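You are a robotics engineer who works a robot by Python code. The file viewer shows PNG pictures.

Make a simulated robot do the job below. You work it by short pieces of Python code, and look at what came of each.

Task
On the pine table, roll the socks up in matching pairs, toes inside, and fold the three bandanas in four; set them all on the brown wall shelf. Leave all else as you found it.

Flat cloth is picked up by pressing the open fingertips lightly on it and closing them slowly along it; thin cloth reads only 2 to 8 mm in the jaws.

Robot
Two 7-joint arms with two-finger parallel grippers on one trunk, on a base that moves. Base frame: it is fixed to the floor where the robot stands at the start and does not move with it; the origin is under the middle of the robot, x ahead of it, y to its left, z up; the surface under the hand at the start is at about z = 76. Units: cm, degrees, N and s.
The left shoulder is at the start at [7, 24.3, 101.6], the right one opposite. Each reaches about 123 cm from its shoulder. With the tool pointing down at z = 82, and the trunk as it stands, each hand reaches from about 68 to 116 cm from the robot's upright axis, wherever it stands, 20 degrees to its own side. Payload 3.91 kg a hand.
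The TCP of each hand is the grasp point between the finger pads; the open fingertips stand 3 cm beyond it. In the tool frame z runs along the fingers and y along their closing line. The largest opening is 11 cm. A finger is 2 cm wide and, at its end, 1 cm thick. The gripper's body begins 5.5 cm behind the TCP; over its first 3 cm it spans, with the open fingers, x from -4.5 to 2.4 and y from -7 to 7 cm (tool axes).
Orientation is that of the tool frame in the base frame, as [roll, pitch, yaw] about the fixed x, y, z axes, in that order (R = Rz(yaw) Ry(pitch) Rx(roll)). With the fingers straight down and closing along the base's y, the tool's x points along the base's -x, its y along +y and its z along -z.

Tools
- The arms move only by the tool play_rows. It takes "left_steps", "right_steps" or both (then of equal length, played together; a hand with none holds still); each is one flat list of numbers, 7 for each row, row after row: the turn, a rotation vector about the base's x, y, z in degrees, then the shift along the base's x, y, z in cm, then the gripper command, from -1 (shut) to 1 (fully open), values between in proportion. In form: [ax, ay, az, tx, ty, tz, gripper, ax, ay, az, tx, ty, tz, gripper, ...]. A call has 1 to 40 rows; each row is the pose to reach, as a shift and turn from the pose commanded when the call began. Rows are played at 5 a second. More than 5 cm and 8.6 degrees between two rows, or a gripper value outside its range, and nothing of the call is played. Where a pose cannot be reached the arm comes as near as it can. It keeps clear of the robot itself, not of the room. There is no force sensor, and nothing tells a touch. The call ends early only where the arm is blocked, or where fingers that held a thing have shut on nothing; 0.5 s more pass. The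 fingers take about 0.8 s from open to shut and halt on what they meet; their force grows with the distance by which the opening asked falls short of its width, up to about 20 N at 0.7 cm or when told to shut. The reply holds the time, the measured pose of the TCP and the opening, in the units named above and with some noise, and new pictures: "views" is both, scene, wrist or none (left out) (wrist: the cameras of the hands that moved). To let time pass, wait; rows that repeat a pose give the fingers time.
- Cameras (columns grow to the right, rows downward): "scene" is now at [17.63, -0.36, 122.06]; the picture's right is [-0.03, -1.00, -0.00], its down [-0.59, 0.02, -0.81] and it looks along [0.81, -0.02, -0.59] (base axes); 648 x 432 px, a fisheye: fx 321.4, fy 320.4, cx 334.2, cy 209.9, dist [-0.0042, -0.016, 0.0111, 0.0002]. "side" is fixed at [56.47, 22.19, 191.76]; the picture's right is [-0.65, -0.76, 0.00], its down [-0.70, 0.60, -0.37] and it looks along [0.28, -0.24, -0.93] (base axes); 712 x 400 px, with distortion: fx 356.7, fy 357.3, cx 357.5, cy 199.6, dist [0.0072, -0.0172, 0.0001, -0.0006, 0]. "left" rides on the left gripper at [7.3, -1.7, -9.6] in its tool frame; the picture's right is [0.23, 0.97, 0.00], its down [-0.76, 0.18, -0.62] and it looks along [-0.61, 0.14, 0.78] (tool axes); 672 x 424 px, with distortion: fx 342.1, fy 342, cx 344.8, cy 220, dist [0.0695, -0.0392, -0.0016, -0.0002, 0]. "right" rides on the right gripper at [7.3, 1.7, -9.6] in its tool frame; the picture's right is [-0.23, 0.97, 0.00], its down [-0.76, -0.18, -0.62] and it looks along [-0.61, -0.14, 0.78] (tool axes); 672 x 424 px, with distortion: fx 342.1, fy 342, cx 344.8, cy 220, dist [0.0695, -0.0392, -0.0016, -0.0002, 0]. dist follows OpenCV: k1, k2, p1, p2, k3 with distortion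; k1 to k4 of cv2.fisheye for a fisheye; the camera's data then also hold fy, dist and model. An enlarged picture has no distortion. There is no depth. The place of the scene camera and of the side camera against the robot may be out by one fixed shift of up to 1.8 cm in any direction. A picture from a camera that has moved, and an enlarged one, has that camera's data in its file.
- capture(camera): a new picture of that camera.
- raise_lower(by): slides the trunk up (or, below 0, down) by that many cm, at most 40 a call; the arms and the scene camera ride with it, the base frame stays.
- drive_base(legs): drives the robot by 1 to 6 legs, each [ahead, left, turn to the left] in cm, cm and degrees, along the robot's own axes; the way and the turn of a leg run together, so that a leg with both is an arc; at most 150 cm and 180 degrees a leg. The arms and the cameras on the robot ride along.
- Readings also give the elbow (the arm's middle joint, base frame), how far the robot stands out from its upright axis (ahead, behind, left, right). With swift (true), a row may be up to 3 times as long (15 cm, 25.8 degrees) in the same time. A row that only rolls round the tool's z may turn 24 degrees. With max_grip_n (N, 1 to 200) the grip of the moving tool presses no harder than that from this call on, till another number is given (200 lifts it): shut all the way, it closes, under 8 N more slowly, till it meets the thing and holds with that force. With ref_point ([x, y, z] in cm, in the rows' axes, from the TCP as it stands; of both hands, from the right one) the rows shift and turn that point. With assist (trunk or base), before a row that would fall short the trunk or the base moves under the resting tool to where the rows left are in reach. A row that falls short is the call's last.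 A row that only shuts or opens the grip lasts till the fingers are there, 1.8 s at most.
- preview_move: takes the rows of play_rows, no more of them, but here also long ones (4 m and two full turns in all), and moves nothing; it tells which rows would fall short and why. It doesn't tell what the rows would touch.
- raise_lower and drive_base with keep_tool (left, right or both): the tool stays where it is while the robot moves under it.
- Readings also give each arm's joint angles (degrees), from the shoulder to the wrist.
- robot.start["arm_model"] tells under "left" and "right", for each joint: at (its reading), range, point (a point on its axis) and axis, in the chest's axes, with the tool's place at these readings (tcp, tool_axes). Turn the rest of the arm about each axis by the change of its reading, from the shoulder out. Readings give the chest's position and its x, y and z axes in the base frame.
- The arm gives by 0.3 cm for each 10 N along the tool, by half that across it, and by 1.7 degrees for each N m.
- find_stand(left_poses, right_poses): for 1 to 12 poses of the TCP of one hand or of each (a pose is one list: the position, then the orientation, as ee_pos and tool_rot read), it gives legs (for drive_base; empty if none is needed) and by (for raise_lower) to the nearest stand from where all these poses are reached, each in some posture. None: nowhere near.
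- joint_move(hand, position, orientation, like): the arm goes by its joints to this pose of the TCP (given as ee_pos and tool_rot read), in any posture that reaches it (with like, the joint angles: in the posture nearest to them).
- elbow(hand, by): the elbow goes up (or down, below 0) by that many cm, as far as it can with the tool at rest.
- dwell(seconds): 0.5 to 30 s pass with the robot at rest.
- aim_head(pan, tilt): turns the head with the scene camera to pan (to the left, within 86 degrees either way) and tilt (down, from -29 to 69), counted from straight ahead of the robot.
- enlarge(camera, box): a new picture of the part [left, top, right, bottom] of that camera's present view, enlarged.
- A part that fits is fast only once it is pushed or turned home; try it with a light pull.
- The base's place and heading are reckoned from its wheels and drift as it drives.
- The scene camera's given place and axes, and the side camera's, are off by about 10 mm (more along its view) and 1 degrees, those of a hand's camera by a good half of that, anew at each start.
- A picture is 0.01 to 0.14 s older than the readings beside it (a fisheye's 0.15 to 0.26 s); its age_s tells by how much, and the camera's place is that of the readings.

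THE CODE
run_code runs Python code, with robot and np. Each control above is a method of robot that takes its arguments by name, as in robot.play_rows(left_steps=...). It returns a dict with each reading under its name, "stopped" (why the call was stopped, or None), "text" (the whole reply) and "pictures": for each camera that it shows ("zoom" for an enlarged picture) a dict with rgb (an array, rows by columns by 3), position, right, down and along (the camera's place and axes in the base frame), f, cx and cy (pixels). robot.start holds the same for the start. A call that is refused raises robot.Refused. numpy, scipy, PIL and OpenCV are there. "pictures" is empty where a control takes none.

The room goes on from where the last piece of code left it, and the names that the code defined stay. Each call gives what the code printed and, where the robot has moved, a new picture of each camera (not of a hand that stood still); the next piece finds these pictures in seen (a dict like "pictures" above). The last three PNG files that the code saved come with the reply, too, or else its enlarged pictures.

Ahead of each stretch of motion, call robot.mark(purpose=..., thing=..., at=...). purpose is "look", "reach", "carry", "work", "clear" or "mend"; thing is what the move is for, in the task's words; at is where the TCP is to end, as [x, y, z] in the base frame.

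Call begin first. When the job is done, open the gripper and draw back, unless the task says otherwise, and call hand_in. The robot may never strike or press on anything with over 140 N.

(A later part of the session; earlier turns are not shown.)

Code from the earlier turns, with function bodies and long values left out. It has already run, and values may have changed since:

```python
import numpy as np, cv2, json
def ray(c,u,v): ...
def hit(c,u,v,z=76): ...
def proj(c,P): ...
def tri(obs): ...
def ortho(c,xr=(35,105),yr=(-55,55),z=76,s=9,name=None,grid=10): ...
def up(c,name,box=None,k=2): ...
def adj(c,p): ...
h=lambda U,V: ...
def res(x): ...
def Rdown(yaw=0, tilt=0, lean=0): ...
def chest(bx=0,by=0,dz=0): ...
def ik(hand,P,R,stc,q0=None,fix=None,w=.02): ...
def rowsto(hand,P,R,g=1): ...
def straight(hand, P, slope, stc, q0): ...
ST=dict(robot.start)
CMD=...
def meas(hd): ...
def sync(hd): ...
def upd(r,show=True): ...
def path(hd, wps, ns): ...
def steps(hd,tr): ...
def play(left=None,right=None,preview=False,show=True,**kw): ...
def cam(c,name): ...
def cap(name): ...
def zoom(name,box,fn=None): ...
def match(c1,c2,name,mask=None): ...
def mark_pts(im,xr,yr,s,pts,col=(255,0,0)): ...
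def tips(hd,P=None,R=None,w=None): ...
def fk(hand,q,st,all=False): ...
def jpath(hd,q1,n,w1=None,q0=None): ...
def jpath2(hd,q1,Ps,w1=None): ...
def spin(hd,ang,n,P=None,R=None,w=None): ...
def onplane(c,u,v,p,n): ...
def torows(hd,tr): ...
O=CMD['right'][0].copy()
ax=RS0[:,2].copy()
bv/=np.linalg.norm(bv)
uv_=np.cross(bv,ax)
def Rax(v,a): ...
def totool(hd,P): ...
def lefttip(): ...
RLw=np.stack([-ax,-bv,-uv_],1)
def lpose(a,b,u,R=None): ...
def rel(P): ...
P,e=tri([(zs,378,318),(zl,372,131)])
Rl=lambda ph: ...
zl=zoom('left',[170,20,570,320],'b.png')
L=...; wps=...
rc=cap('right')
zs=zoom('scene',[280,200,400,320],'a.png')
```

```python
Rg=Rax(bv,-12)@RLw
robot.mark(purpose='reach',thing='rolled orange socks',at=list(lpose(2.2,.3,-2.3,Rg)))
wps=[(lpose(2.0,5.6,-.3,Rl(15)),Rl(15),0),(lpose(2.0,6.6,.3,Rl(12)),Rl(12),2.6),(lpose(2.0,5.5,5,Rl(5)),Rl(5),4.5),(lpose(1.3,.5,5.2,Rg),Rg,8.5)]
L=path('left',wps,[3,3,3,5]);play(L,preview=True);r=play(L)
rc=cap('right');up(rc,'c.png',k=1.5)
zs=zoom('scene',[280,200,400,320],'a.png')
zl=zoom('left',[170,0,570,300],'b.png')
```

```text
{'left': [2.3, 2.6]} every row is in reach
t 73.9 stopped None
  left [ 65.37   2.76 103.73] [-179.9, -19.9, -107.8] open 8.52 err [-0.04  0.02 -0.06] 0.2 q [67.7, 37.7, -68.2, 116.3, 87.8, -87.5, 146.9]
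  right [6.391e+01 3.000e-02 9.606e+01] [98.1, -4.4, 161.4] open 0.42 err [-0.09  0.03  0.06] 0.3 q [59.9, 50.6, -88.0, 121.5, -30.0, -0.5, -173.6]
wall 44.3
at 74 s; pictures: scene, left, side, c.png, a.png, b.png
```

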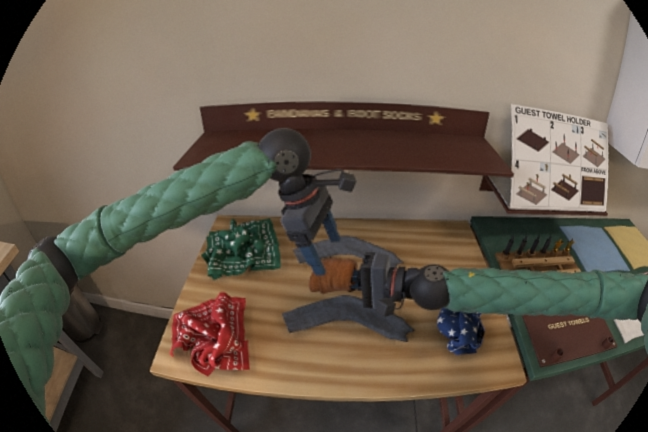

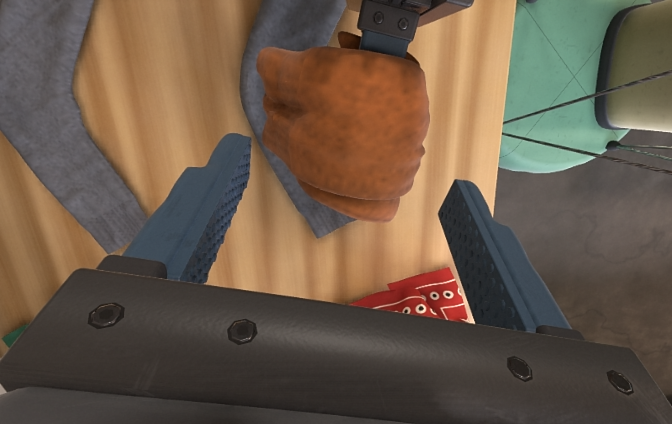

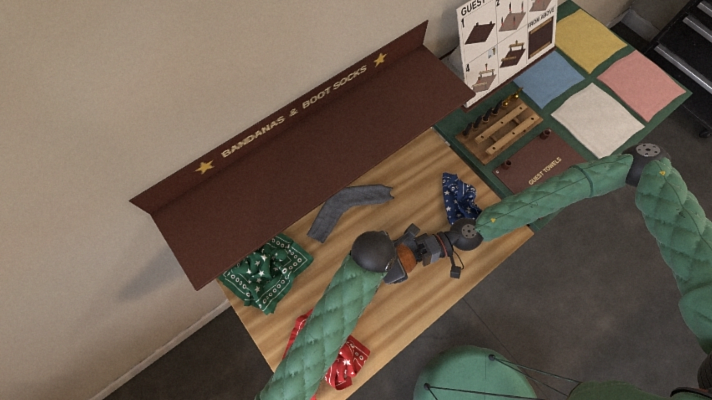

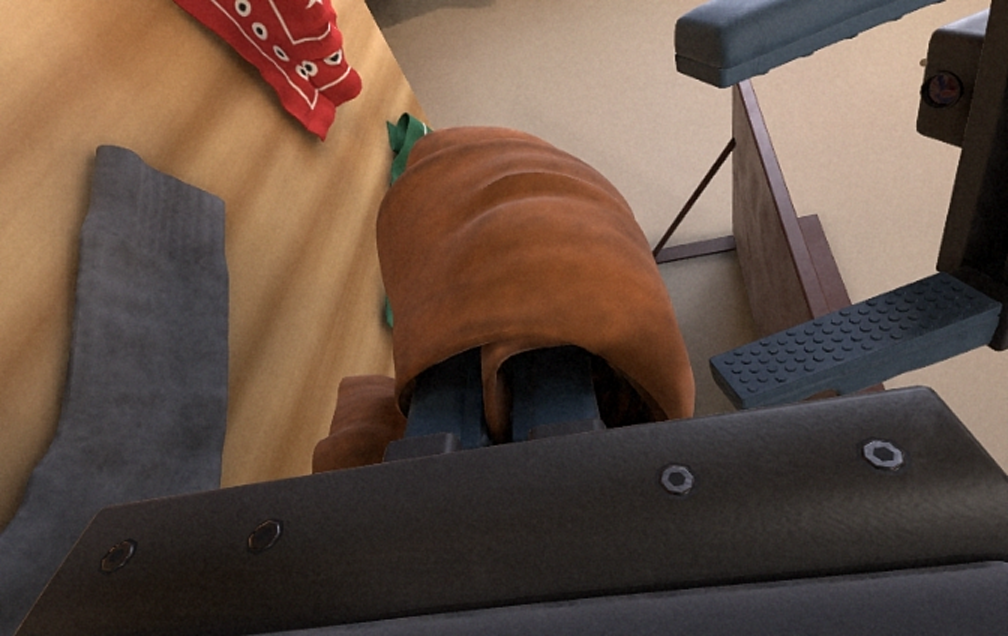

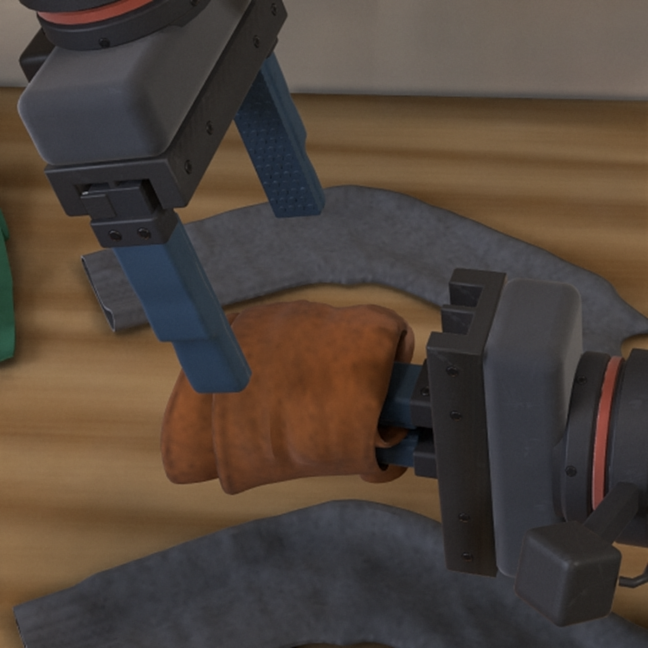

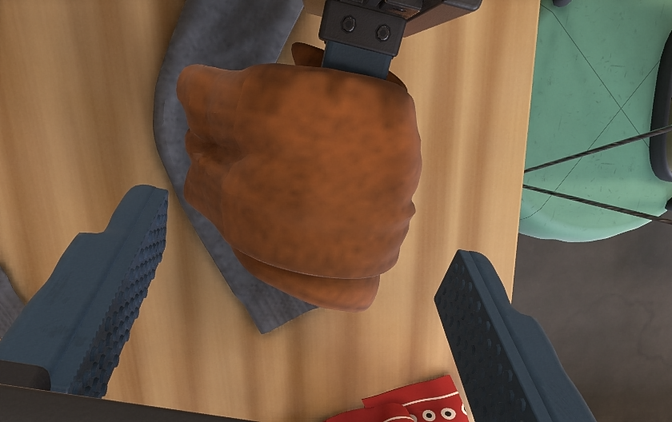

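```python
wps=[(lpose(1.4,1.2,.5,Rg),Rg,9),(lpose(1.1,.9,-2.2,Rg),Rg,7),(lpose(1.1,.3,-2.7,Rg),Rg,3.8)]
L=path('left',wps,[3,3,4]);play(L,preview=True);r=play(L,max_grip_n=6)
rc=cap('right');up(rc,'c.png',k=1.5)
zs=zoom('scene',[280,200,400,320],'a.png')
```

```text
{'left': [1.9, 0.0]} every row is in reach
t 78.7 stopped None
  left [64.74  1.58 95.89] [-179.9, -19.9, -108.0] open 4.06 err [-0.08  0.02 -0.1 ] 0.1 q [62.9, 37.1, -71.7, 115.1, 81.8, -83.2, 145.2]
  right [ 6.401e+01 -5.000e-02  9.608e+01] [98.0, -4.4, 161.2] open 0.42 err [ 0.01 -0.05  0.08] 0.4 q [59.6, 50.6, -87.7, 121.3, -30.1, -0.6, -173.6]
wall 62.1
at 80 s; pictures: scene, left, side, c.png, a.png
```

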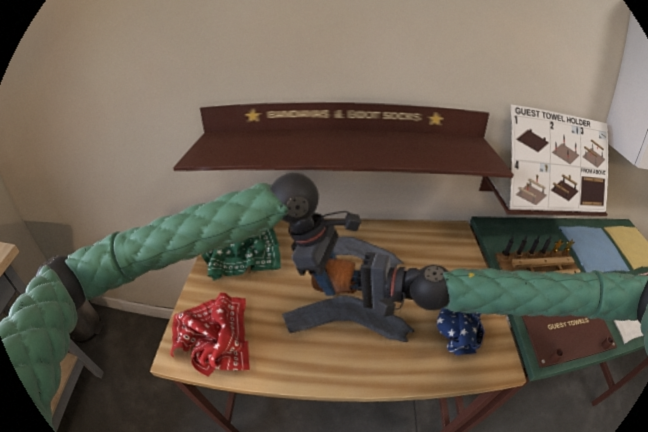

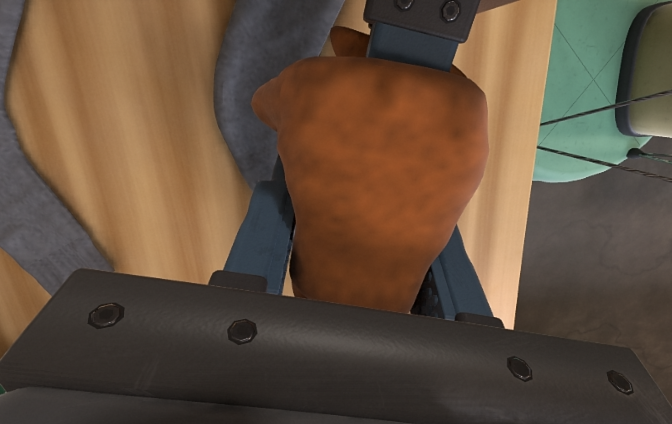

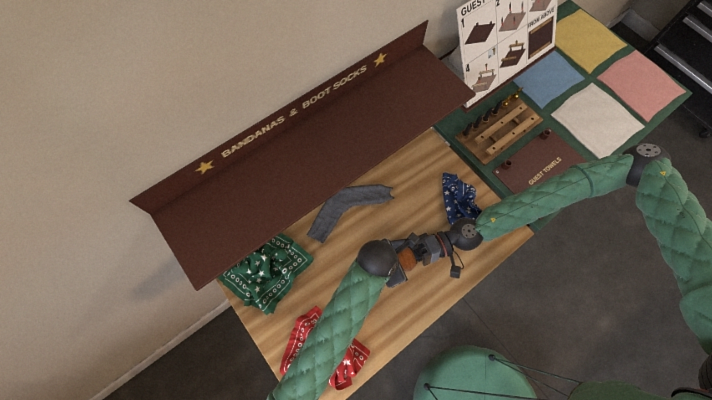

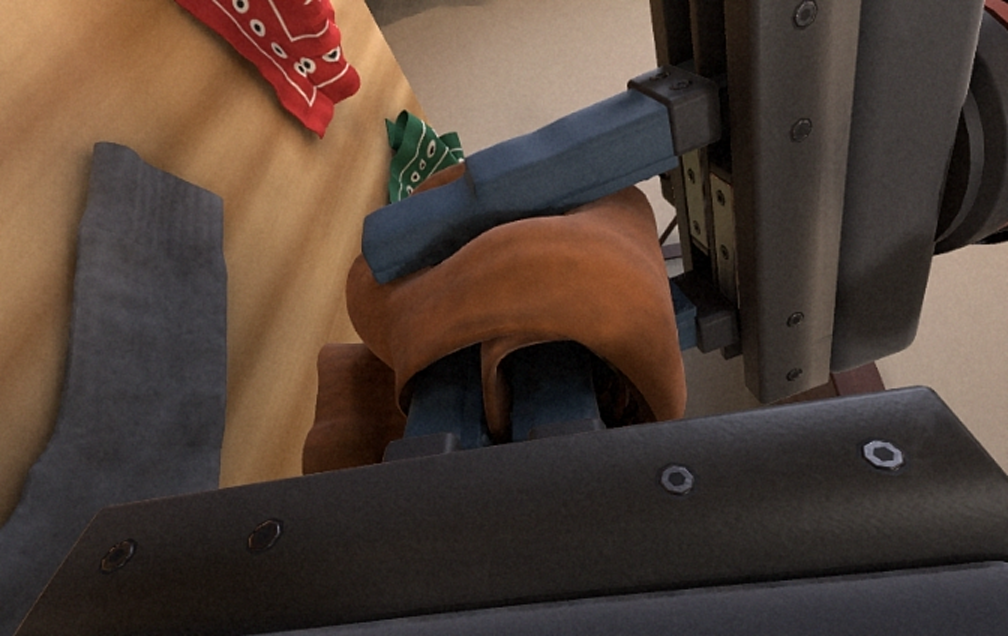

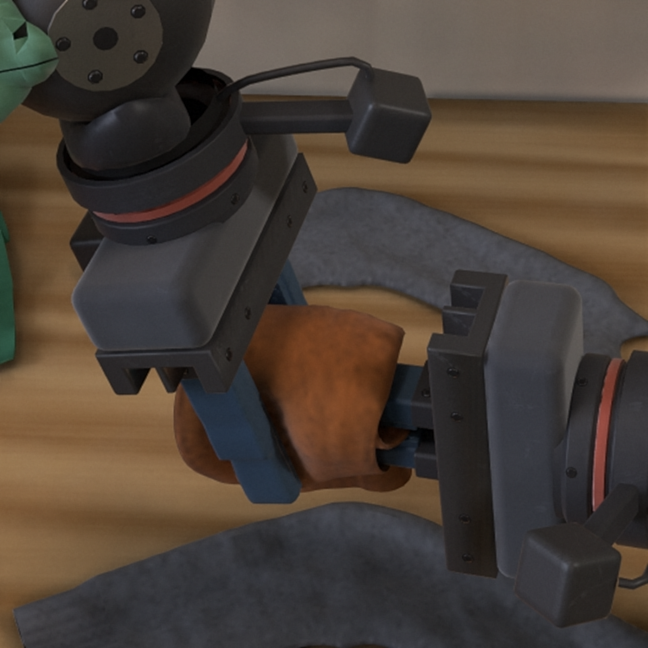

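```python
robot.mark(purpose='clear',thing='rolled orange socks',at=list(O-3*ax))
Rr=path('right',[(None,None,1.2),(O-3*ax,None,1.2),(None,None,1.2)],[2,6,1])
L=path('left',[(None,None,3.8),(None,None,3.6),(None,None,1.5)],[2,4,3])
r=play(L,Rr,max_grip_n=6)
up(seen['right'] if False else cap('right'),'c.png',k=1.5)
zs=zoom('scene',[280,200,400,320],'a.png')
```

```text
t 83.3 stopped stopped in row 9 (left hand): the held thing left the tool; the commanded pose is now the measured one
  left [64.8   1.57 95.92] [179.8, -19.7, -108.0] open 1.29 err [-0.02  0.01 -0.07] 0.4 q [63.1, 36.9, -71.7, 115.0, 82.1, -83.7, 145.2]
  right [63.01 -2.89 96.46] [98.0, -4.5, 161.6] open 1.08 err [-0.08 -0.06  0.04] 0.4 q [56.8, 54.0, -84.4, 123.0, -43.0, 2.4, -161.3]
time_s: 83.3
left_ee_pos: [64.8, 1.57, 95.92]
left_tool_rot: [179.8, -19.7, -108.0]
left_opening: 1.29
left_joint angles: [63.1, 36.9, -71.7, 115.0, 82.1, -83.7, 145.2]
left_elbow: [48.0, 53.9, 107.0]
right_ee_pos: [63.01, -2.89, 96.46]
right_tool_rot: [98.0, -4.5, 161.6]
right_opening: 1.08
right_joint angles: [56.8, 54.0, -84.4, 123.0, -43.0, 2.4, -161.3]
right_elbow: [36.3, -65.8, 107.7]
left joints allow a turn about the tool's z of: [310.0, -30.0]
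right joints allow a turn about the tool's z of: [360.0, -40.0]
trunk travel left (down, up): [-71.0, 23.0]
robot x, y, heading: [-0.04, -0.02, -0.0]
stands out: [73.0, 27.0, 63.0, 74.0]
chest position: [1.13, -0.12, 126.4]
chest axes: [[1.0, 0.0, -0.0089], [0.0, 1.0, 0.0009], [0.0089, -0.0009, 1.0]]
head pan, tilt: [-1.5, 35.7]
stopped in row 9 (left hand): the held thing left the tool; the commanded pose is now the measured one
wall 56.4
at 84 s; pictures: scene, right, left, side, c.png, a.png
```

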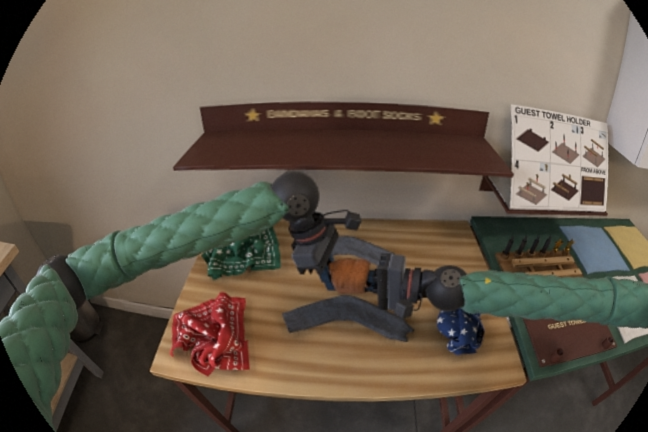

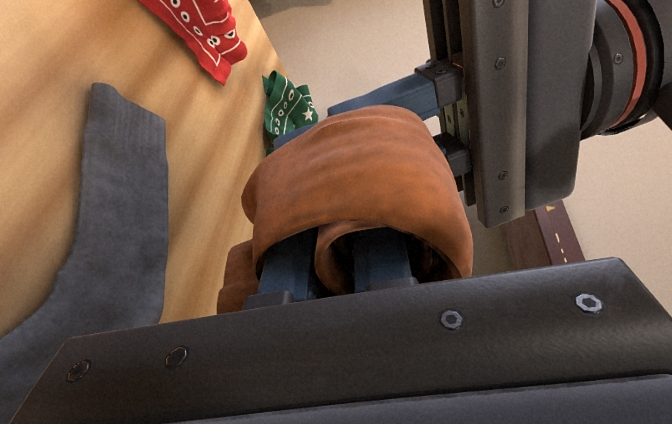

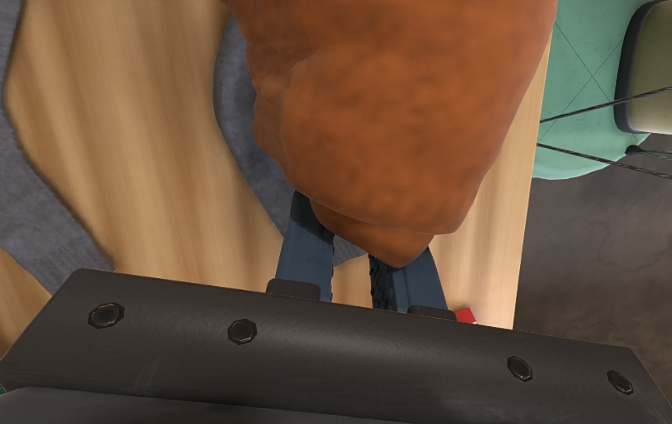

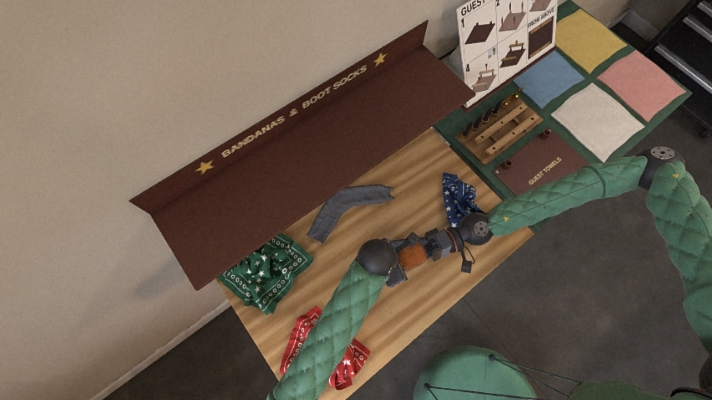

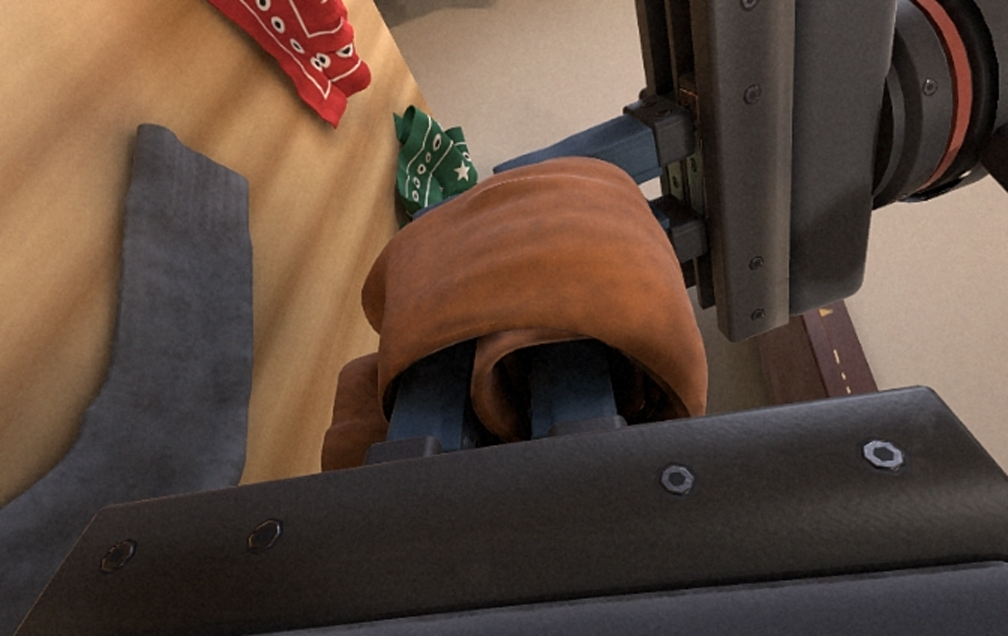

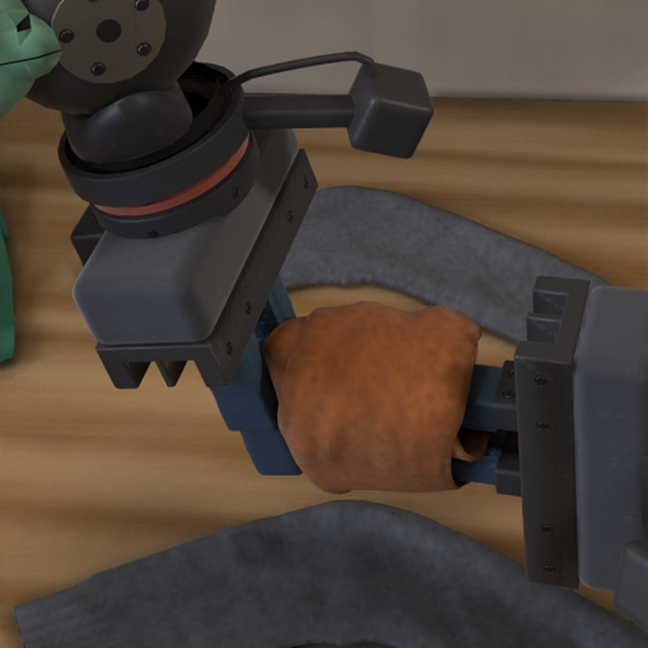

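```python
sync('left');sync('right');CMD['left'][2]=1.3;CMD['right'][2]=1.2
O=CMD['right'][0].copy()
print(rel(lefttip()))
robot.mark(purpose='mend',thing='rolled orange socks',at=list(lpose(-4.25,0,-1.4)))
Rg2=Rax(bv,-6)@RLw
wps=[(lpose(4.0,.9,-1.8,Rg),Rg,9.5),(lpose(-4.1,.9,-1.2,RLw),RLw,9.5),(lpose(-4.25,0,-1.4,RLw),RLw,2.8)]
L=path('left',wps,[4,6,5]);play(L,preview=True);r=play(L,max_grip_n=6)
up(cap('right'),'c.png',k=1.5)
zs=zoom('scene',[295,200,415,320],'a.png')
```

```text
[ 4.2  0.3 -2.8]
{'left': [2.1, 2.0]} every row is in reach
t 91.1 stopped None
  left [61.77 -6.65 98.61] [179.9, -7.8, -107.9] open 2.63 err [-0.01  0.03 -0.03] 0.2 q [69.2, 26.1, -76.9, 115.4, 77.1, -93.7, 158.0]
  right [63.03 -2.92 96.49] [98.0, -4.5, 161.6] open 1.12 err [ 0.02 -0.03  0.03] 0.0 q [56.9, 54.0, -84.5, 123.0, -43.0, 2.4, -161.2]
wall 80.7
at 91 s; pictures: scene, left, side, c.png, a.png
```

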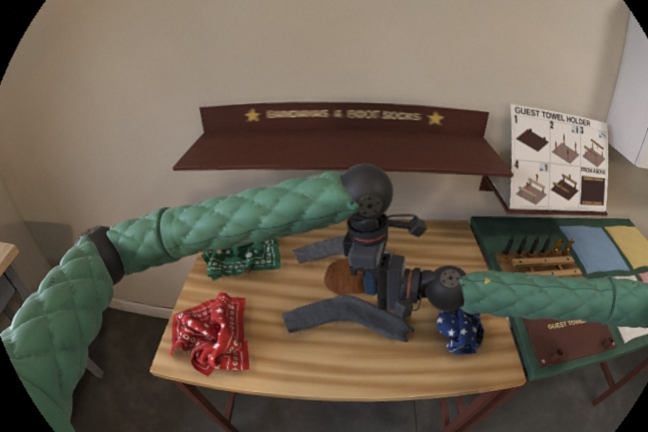

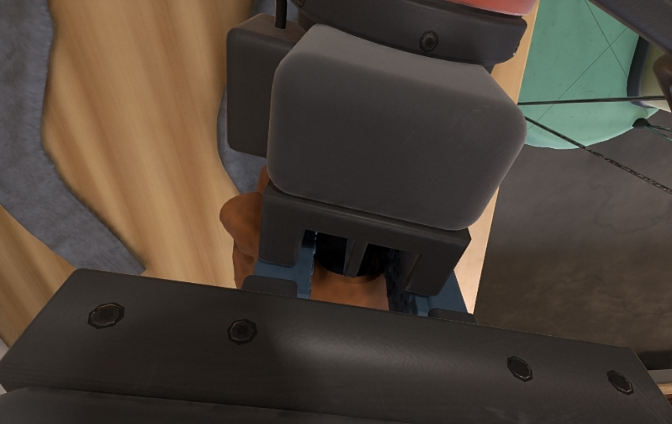

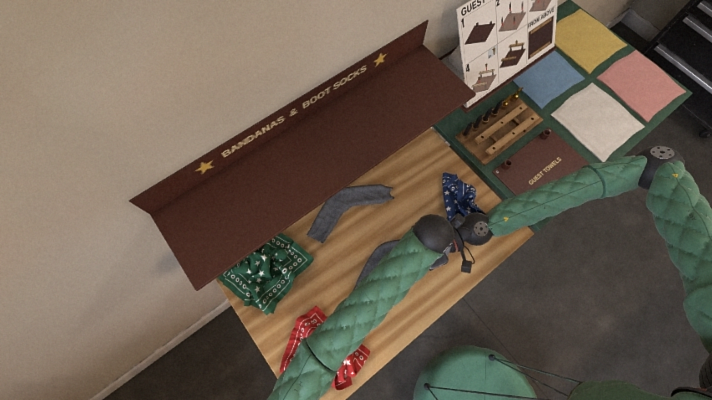

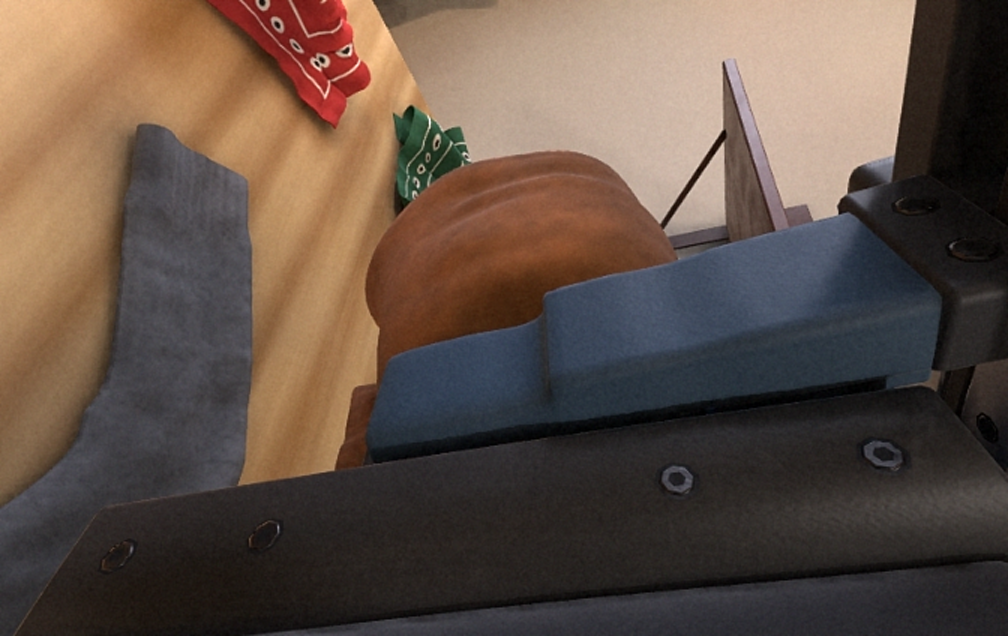

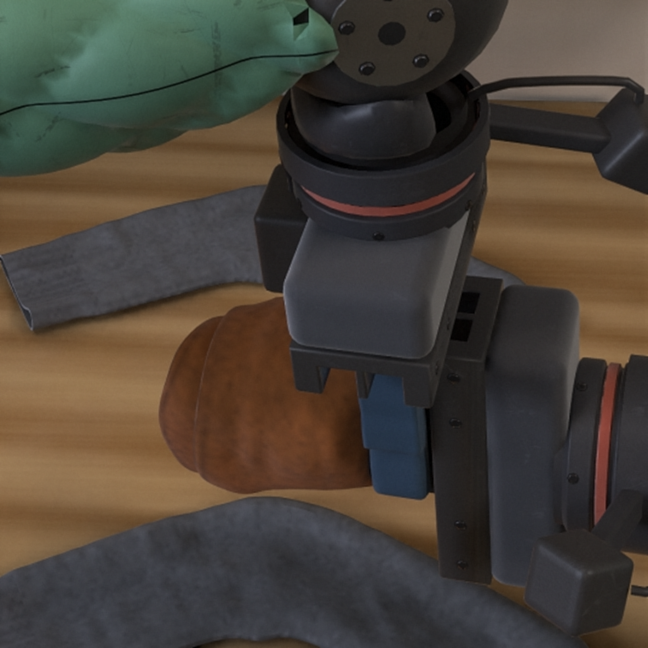

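```python
robot.mark(purpose='work',thing='rolled orange socks',at=list(lpose(-1.3,0,-1.6)))
L=path('left',[(lpose(-1.3,0,-1.6,RLw),RLw,2.6)],[7]);r=play(L,max_grip_n=6)
up(cap('right'),'c.png',k=1.5)
zs=zoom('scene',[285,200,405,320],'a.png')
```

```text
t 92.8 stopped None
  left [62.62 -4.01 98.06] [179.9, -7.9, -107.9] open 2.67 err [-0.05 -0.08  0.03] 0.1 q [68.6, 28.8, -76.4, 115.8, 77.1, -93.2, 155.6]
  right [63.06 -2.8  96.47] [98.0, -4.5, 161.6] open 1.16 err [0.05 0.09 0.01] 0.0 q [57.0, 53.9, -84.7, 122.9, -43.0, 2.3, -161.2]
wall 25.8
at 94 s; pictures: scene, left, side, c.png, a.png
```

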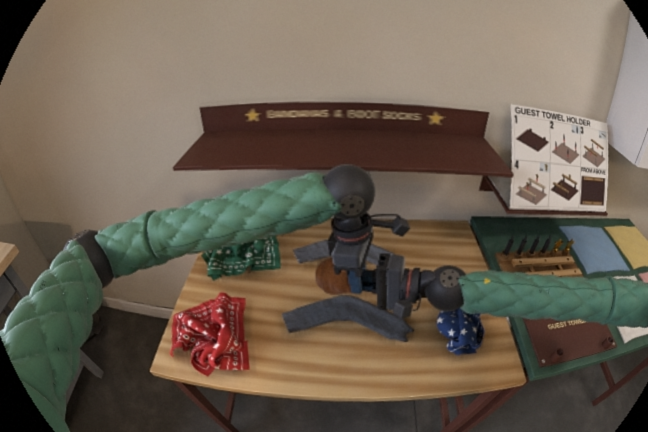

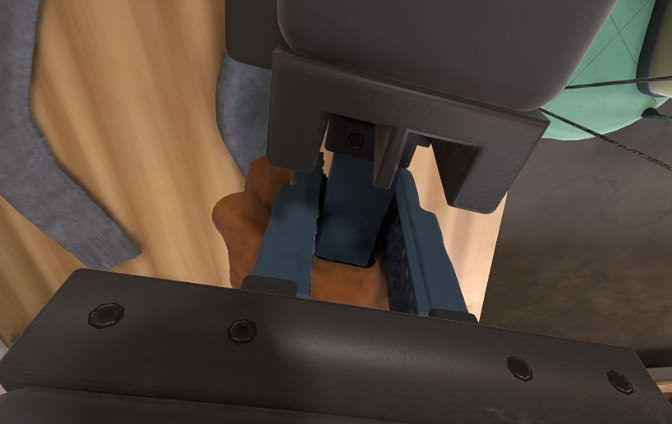

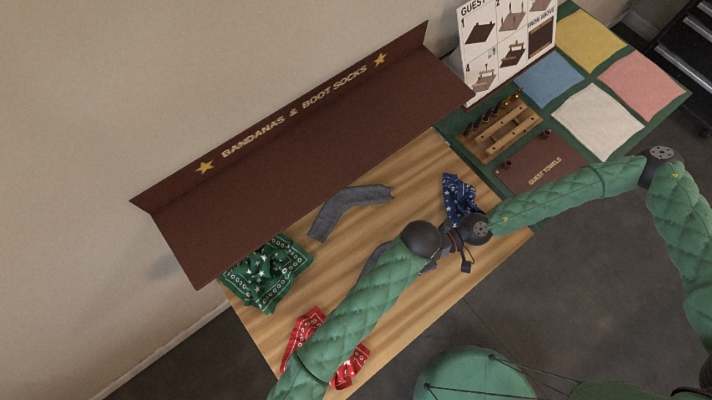

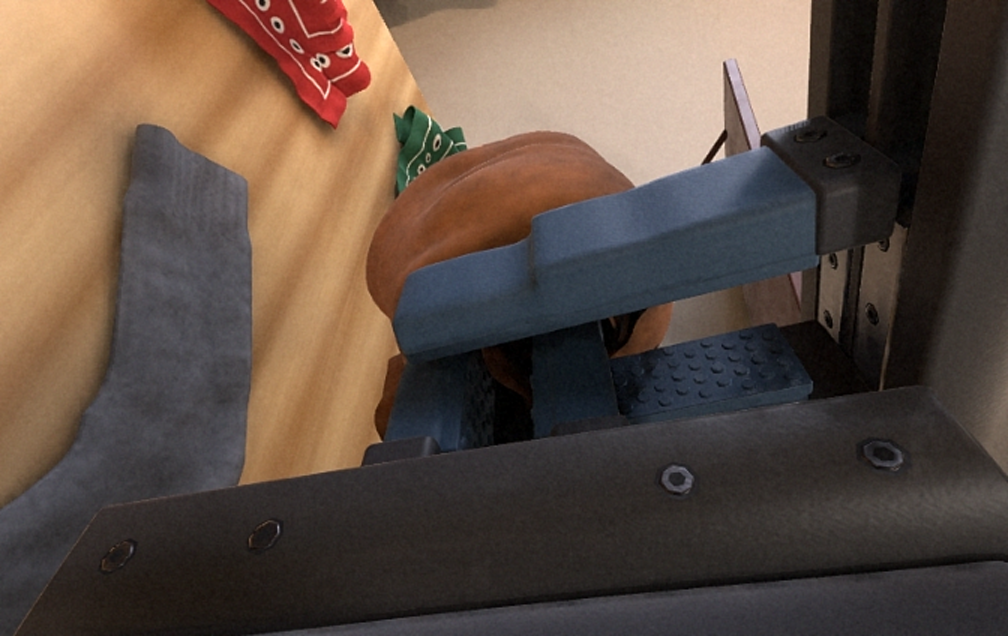

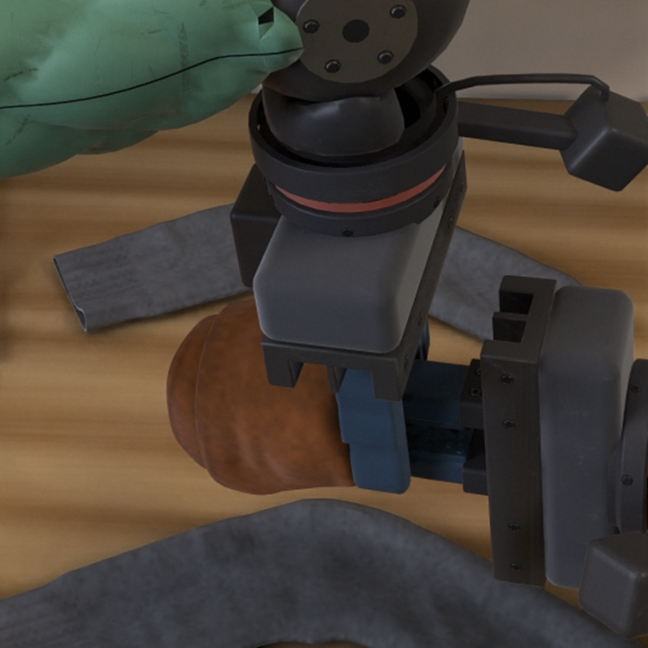

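```python
for nm,uv in dict(Bmid=(197,390),Blow=(215,475),Btop=(225,310),Amid=(167,400),fing=(355,480)).items():
    print(nm,[rel(onplane(zs,*uv,O+k*bv,bv)).tolist() for k in(-2.6,-1,1)])
zoom('side',[375,225,455,285],'b.png');
```

```text
Bmid [[5.0, -2.6, 2.8], [5.9, -1.0, 1.0], [6.9, 1.0, -1.3]]
Blow [[5.0, -2.6, -1.9], [5.9, -1.0, -3.9], [7.0, 1.0, -6.4]]
Btop [[3.2, -2.6, 7.1], [4.0, -1.0, 5.5], [5.0, 1.0, 3.5]]
Amid [[6.3, -2.6, 2.0], [7.3, -1.0, 0.2], [8.4, 1.0, -2.1]]
fing [[-0.7, -2.6, -0.9], [-0.1, -1.0, -2.9], [0.7, 1.0, -5.3]]
at 94 s; pictures: b.png
```

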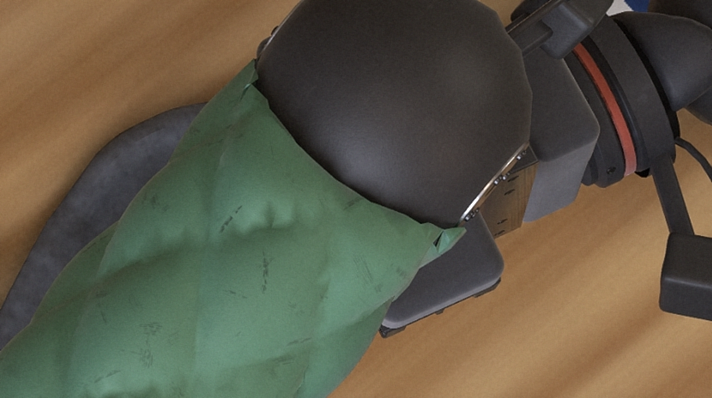

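```python
robot.mark(purpose='reach',thing='rolled orange socks',at=list(lpose(4.25,.2,-2.6)))
wps=[(lpose(-1.8,0,-1.5),RLw,3.0),(lpose(-1.8,.8,-1.4),RLw,10),(lpose(4.0,.8,-1.4),RLw,10)]
L=path('left',wps,[2,4,5]);r=play(L,max_grip_n=10)
up(cap('right'),'c.png',k=1.5)
zs=zoom('scene',[285,200,405,320],'a.png')
```

```text
t 96.1 stopped None
  left [65.01  0.85 97.48] [180.0, -8.0, -107.9] open 10.02 err [-0.05  0.01 -0.01] 0.0 q [68.4, 33.6, -75.8, 115.1, 78.0, -92.0, 150.5]
  right [63.02 -2.92 96.51] [98.0, -4.5, 161.6] open 1.17 err [ 0.01 -0.03  0.05] 0.0 q [56.9, 54.1, -84.4, 123.0, -42.9, 2.4, -161.2]
wall 32.1
at 97 s; pictures: scene, left, side, c.png, a.png
```

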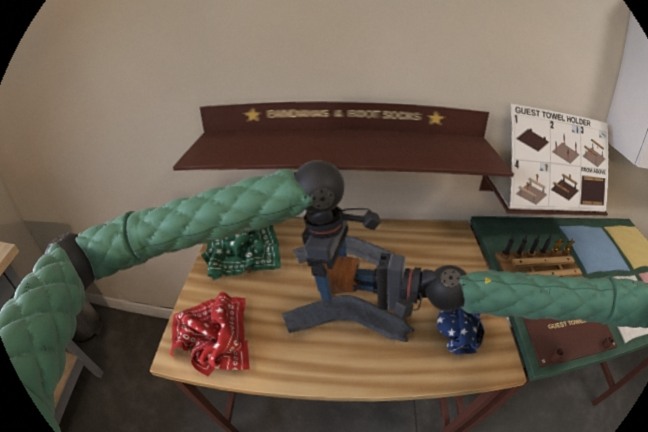

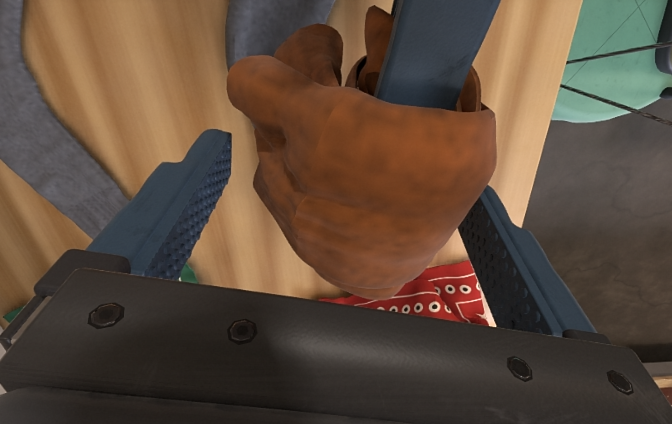

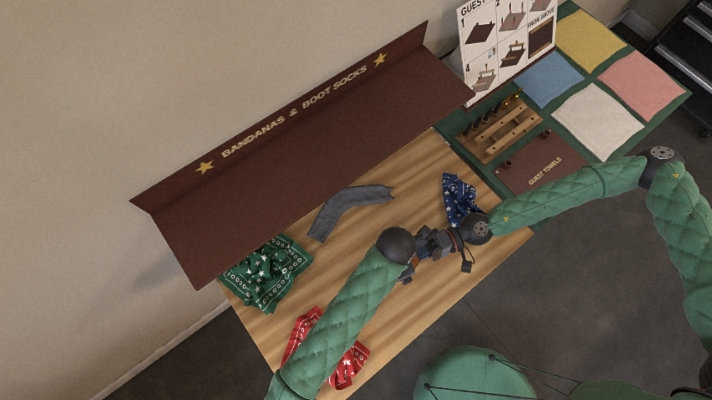

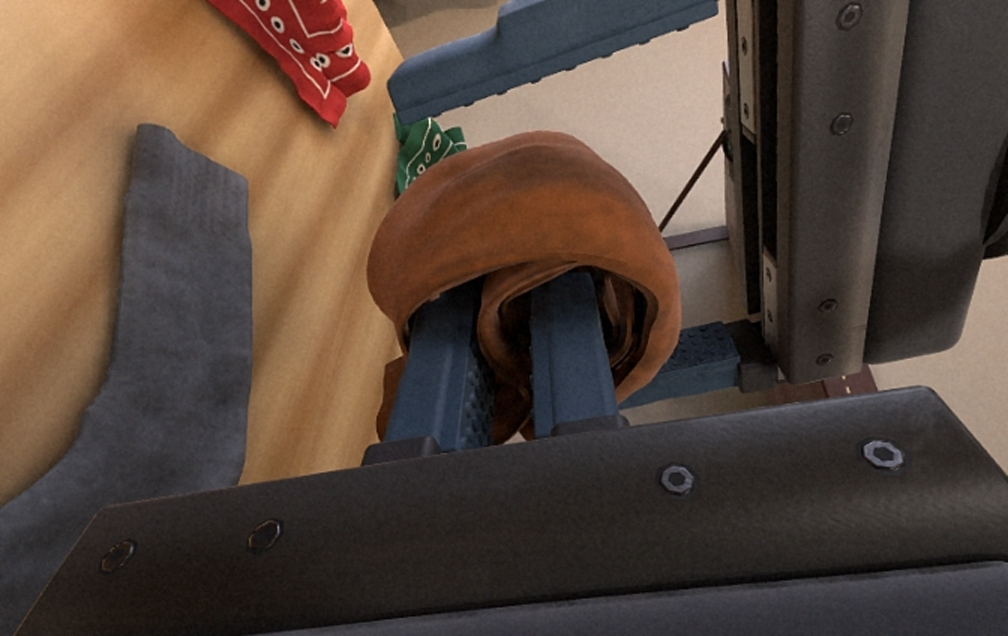

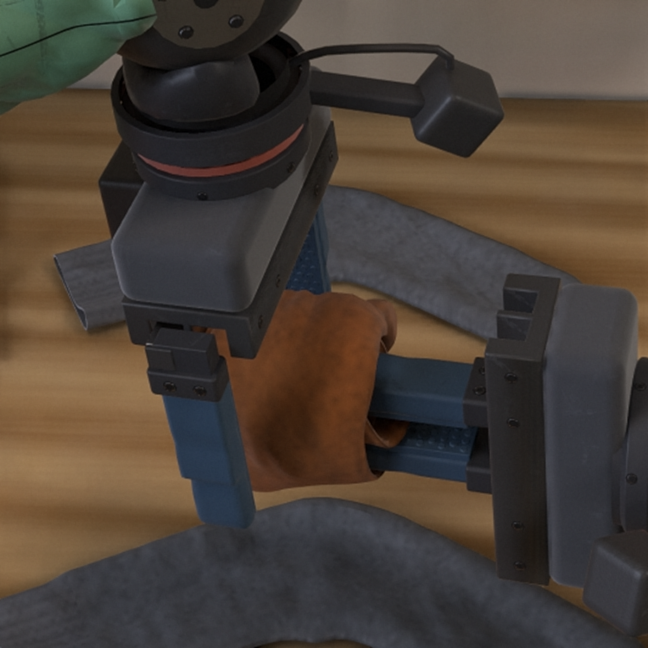

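```python
wps=[(lpose(3.7,.5,-2.2),RLw,5.5),(lpose(3.7,.2,-2.6),RLw,0),(None,None,0)]
L=path('left',wps,[3,4,2]);r=play(L,max_grip_n=12)
robot.mark(purpose='clear',thing='rolled orange socks',at=list(O-1.5*ax))
Rr=path('right',[(O-1.5*ax,None,1.2),(None,None,1.2)],[4,1]);r=play(right=Rr)
up(cap('right'),'c.png',k=1.5)
zs=zoom('scene',[285,200,405,320],'a.png')
```

```text
t 100.5 stopped None
  left [64.26  0.62 96.32] [-179.9, -7.9, -108.0] open 3.34 err [-0.08  0.03 -0.02] 0.2 q [67.5, 33.5, -76.3, 115.8, 76.8, -91.6, 151.0]
  right [63.05 -2.92 96.49] [98.0, -4.5, 161.5] open 1.18 err [ 0.04 -0.03  0.03] 0.1 q [57.1, 54.0, -84.6, 123.0, -42.9, 2.3, -161.1]
wall 46.1
t 102.1 stopped None
  left [64.33  0.6  96.3 ] [180.0, -7.8, -108.1] open 1.62 err [-0.01  0.01 -0.04] 0.3 q [67.5, 33.5, -76.4, 115.6, 76.8, -91.6, 150.8]
  right [62.57 -4.31 96.62] [97.9, -4.6, 161.5] open 1.16 err [ 0.02 -0.01 -0.05] 0.2 q [53.6, 55.5, -80.9, 123.6, -50.4, 4.3, -154.6]
wall 24.6
at 103 s; pictures: scene, right, left, side, c.png, a.png
```

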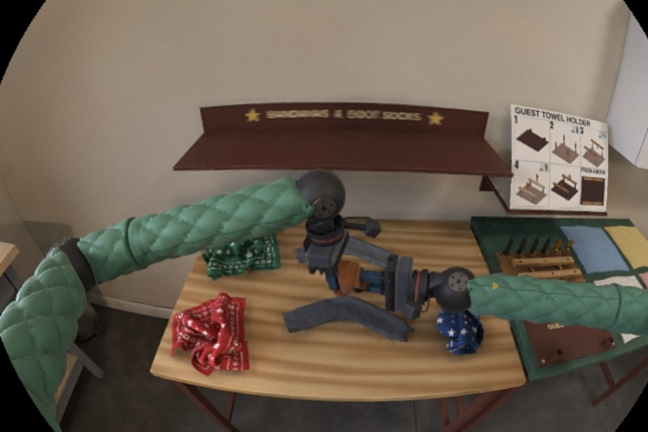

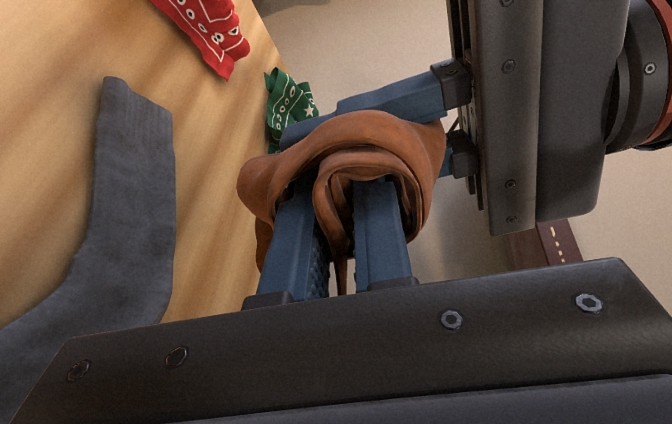

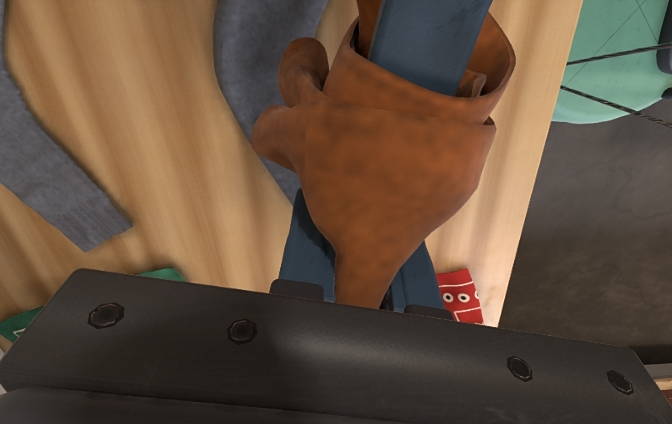

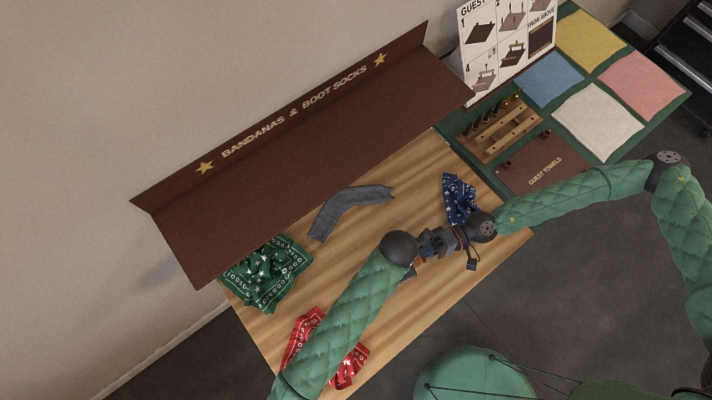

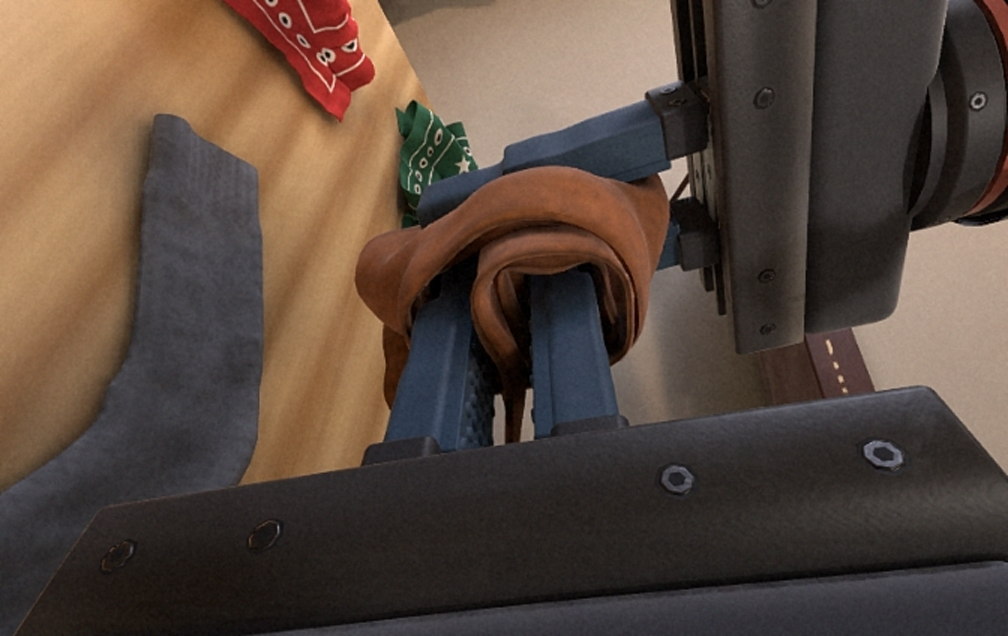

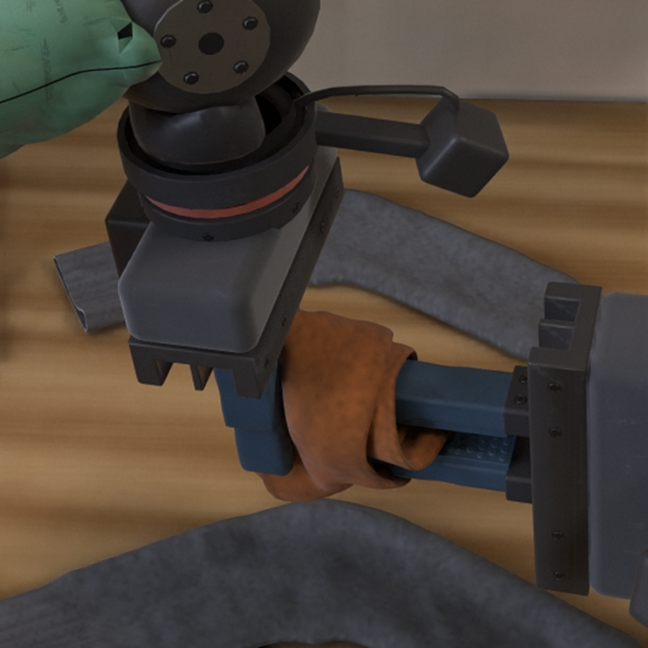

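```python
robot.mark(purpose='clear',thing='rolled orange socks',at=list(O-3.6*ax))
Rr=path('right',[(O-3.6*ax,None,1.2)],[6]);r=play(right=Rr)
up(cap('right'),'c.png',k=1.5)
zs=zoom('scene',[295,200,415,320],'a.png')
```

```text
t 104.7 stopped None
  left [64.36  0.61 96.35] [179.9, -7.9, -108.2] open 1.27 err [0.02 0.02 0.01] 0.3 q [67.6, 33.5, -76.2, 115.5, 77.1, -91.7, 150.7]
  right [61.92 -6.32 96.99] [98.0, -4.5, 161.6] open 1.2 err [ 0.01 -0.04  0.03] 0.0 q [49.5, 57.6, -75.8, 124.7, -54.2, 7.1, -151.5]
wall 30.5
at 105 s; pictures: scene, right, side, c.png, a.png
```

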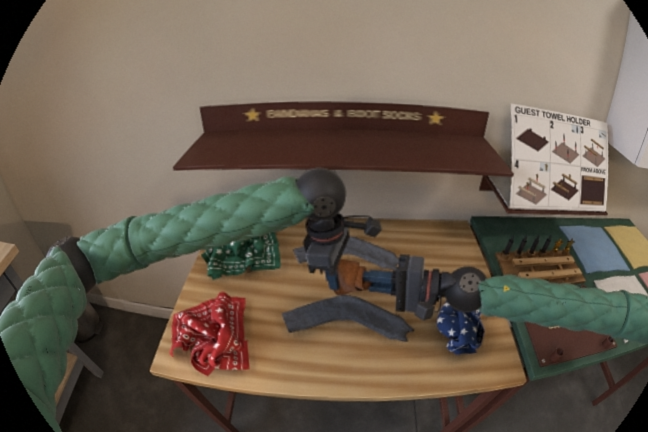

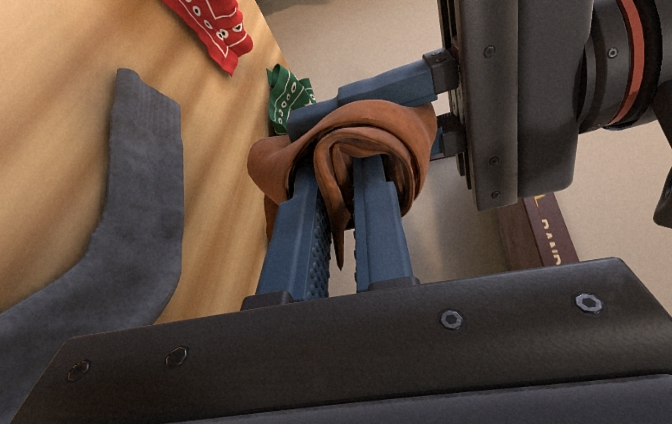

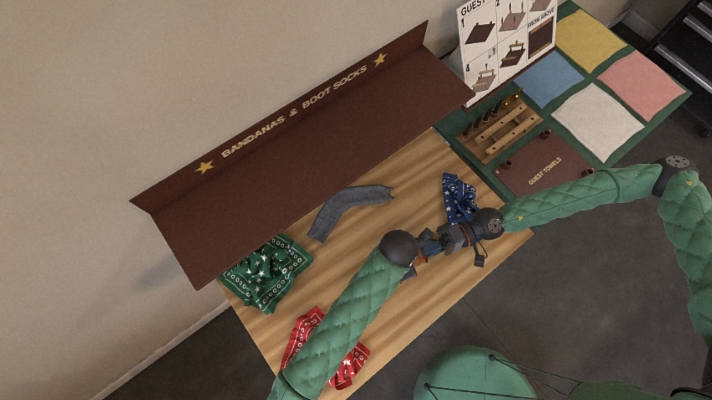

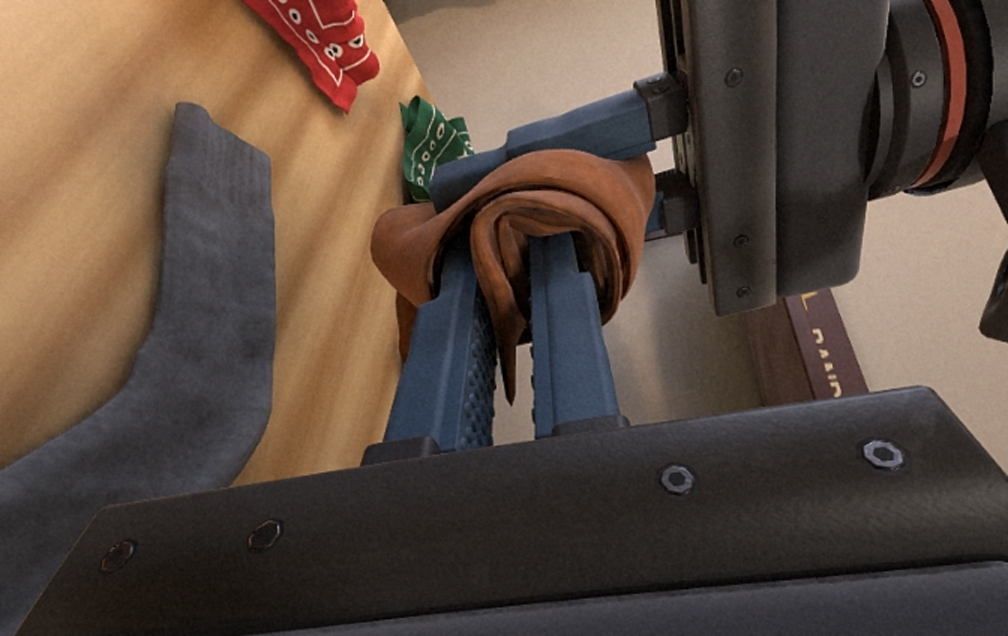

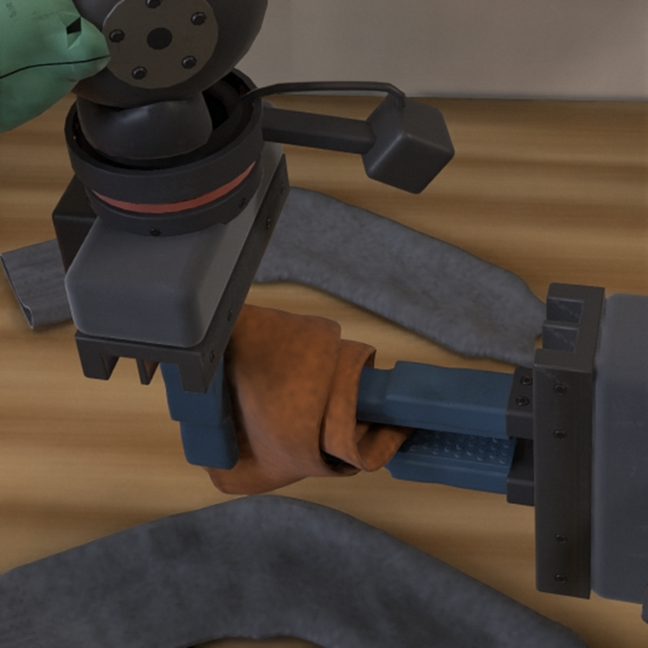

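```python
robot.mark(purpose='clear',thing='rolled orange socks',at=list(O-7*ax))
Rr=path('right',[(O-7.5*ax+.1*uv_,None,1.2)],[8]);r=play(right=Rr)
zr=zoom('right',[200,30,480,250],'c.png')
zs=zoom('scene',[295,200,415,320],'a.png')
zl=cap('left');up(zl,'b.png',k=1.5)
```

```text
t 108.1 stopped None
  left [64.35  0.6  96.36] [179.9, -7.9, -108.2] open 1.27 err [0.01 0.01 0.02] 0.3 q [67.5, 33.5, -76.2, 115.5, 77.0, -91.6, 150.6]
  right [60.73 -9.96 97.58] [98.0, -4.5, 161.6] open 1.2 err [ 0.   -0.02 -0.02] 0.0 q [41.0, 60.8, -66.1, 126.2, -54.1, 11.9, -152.6]
wall 40.8
at 108 s; pictures: scene, right, side, c.png, a.png, b.png
```

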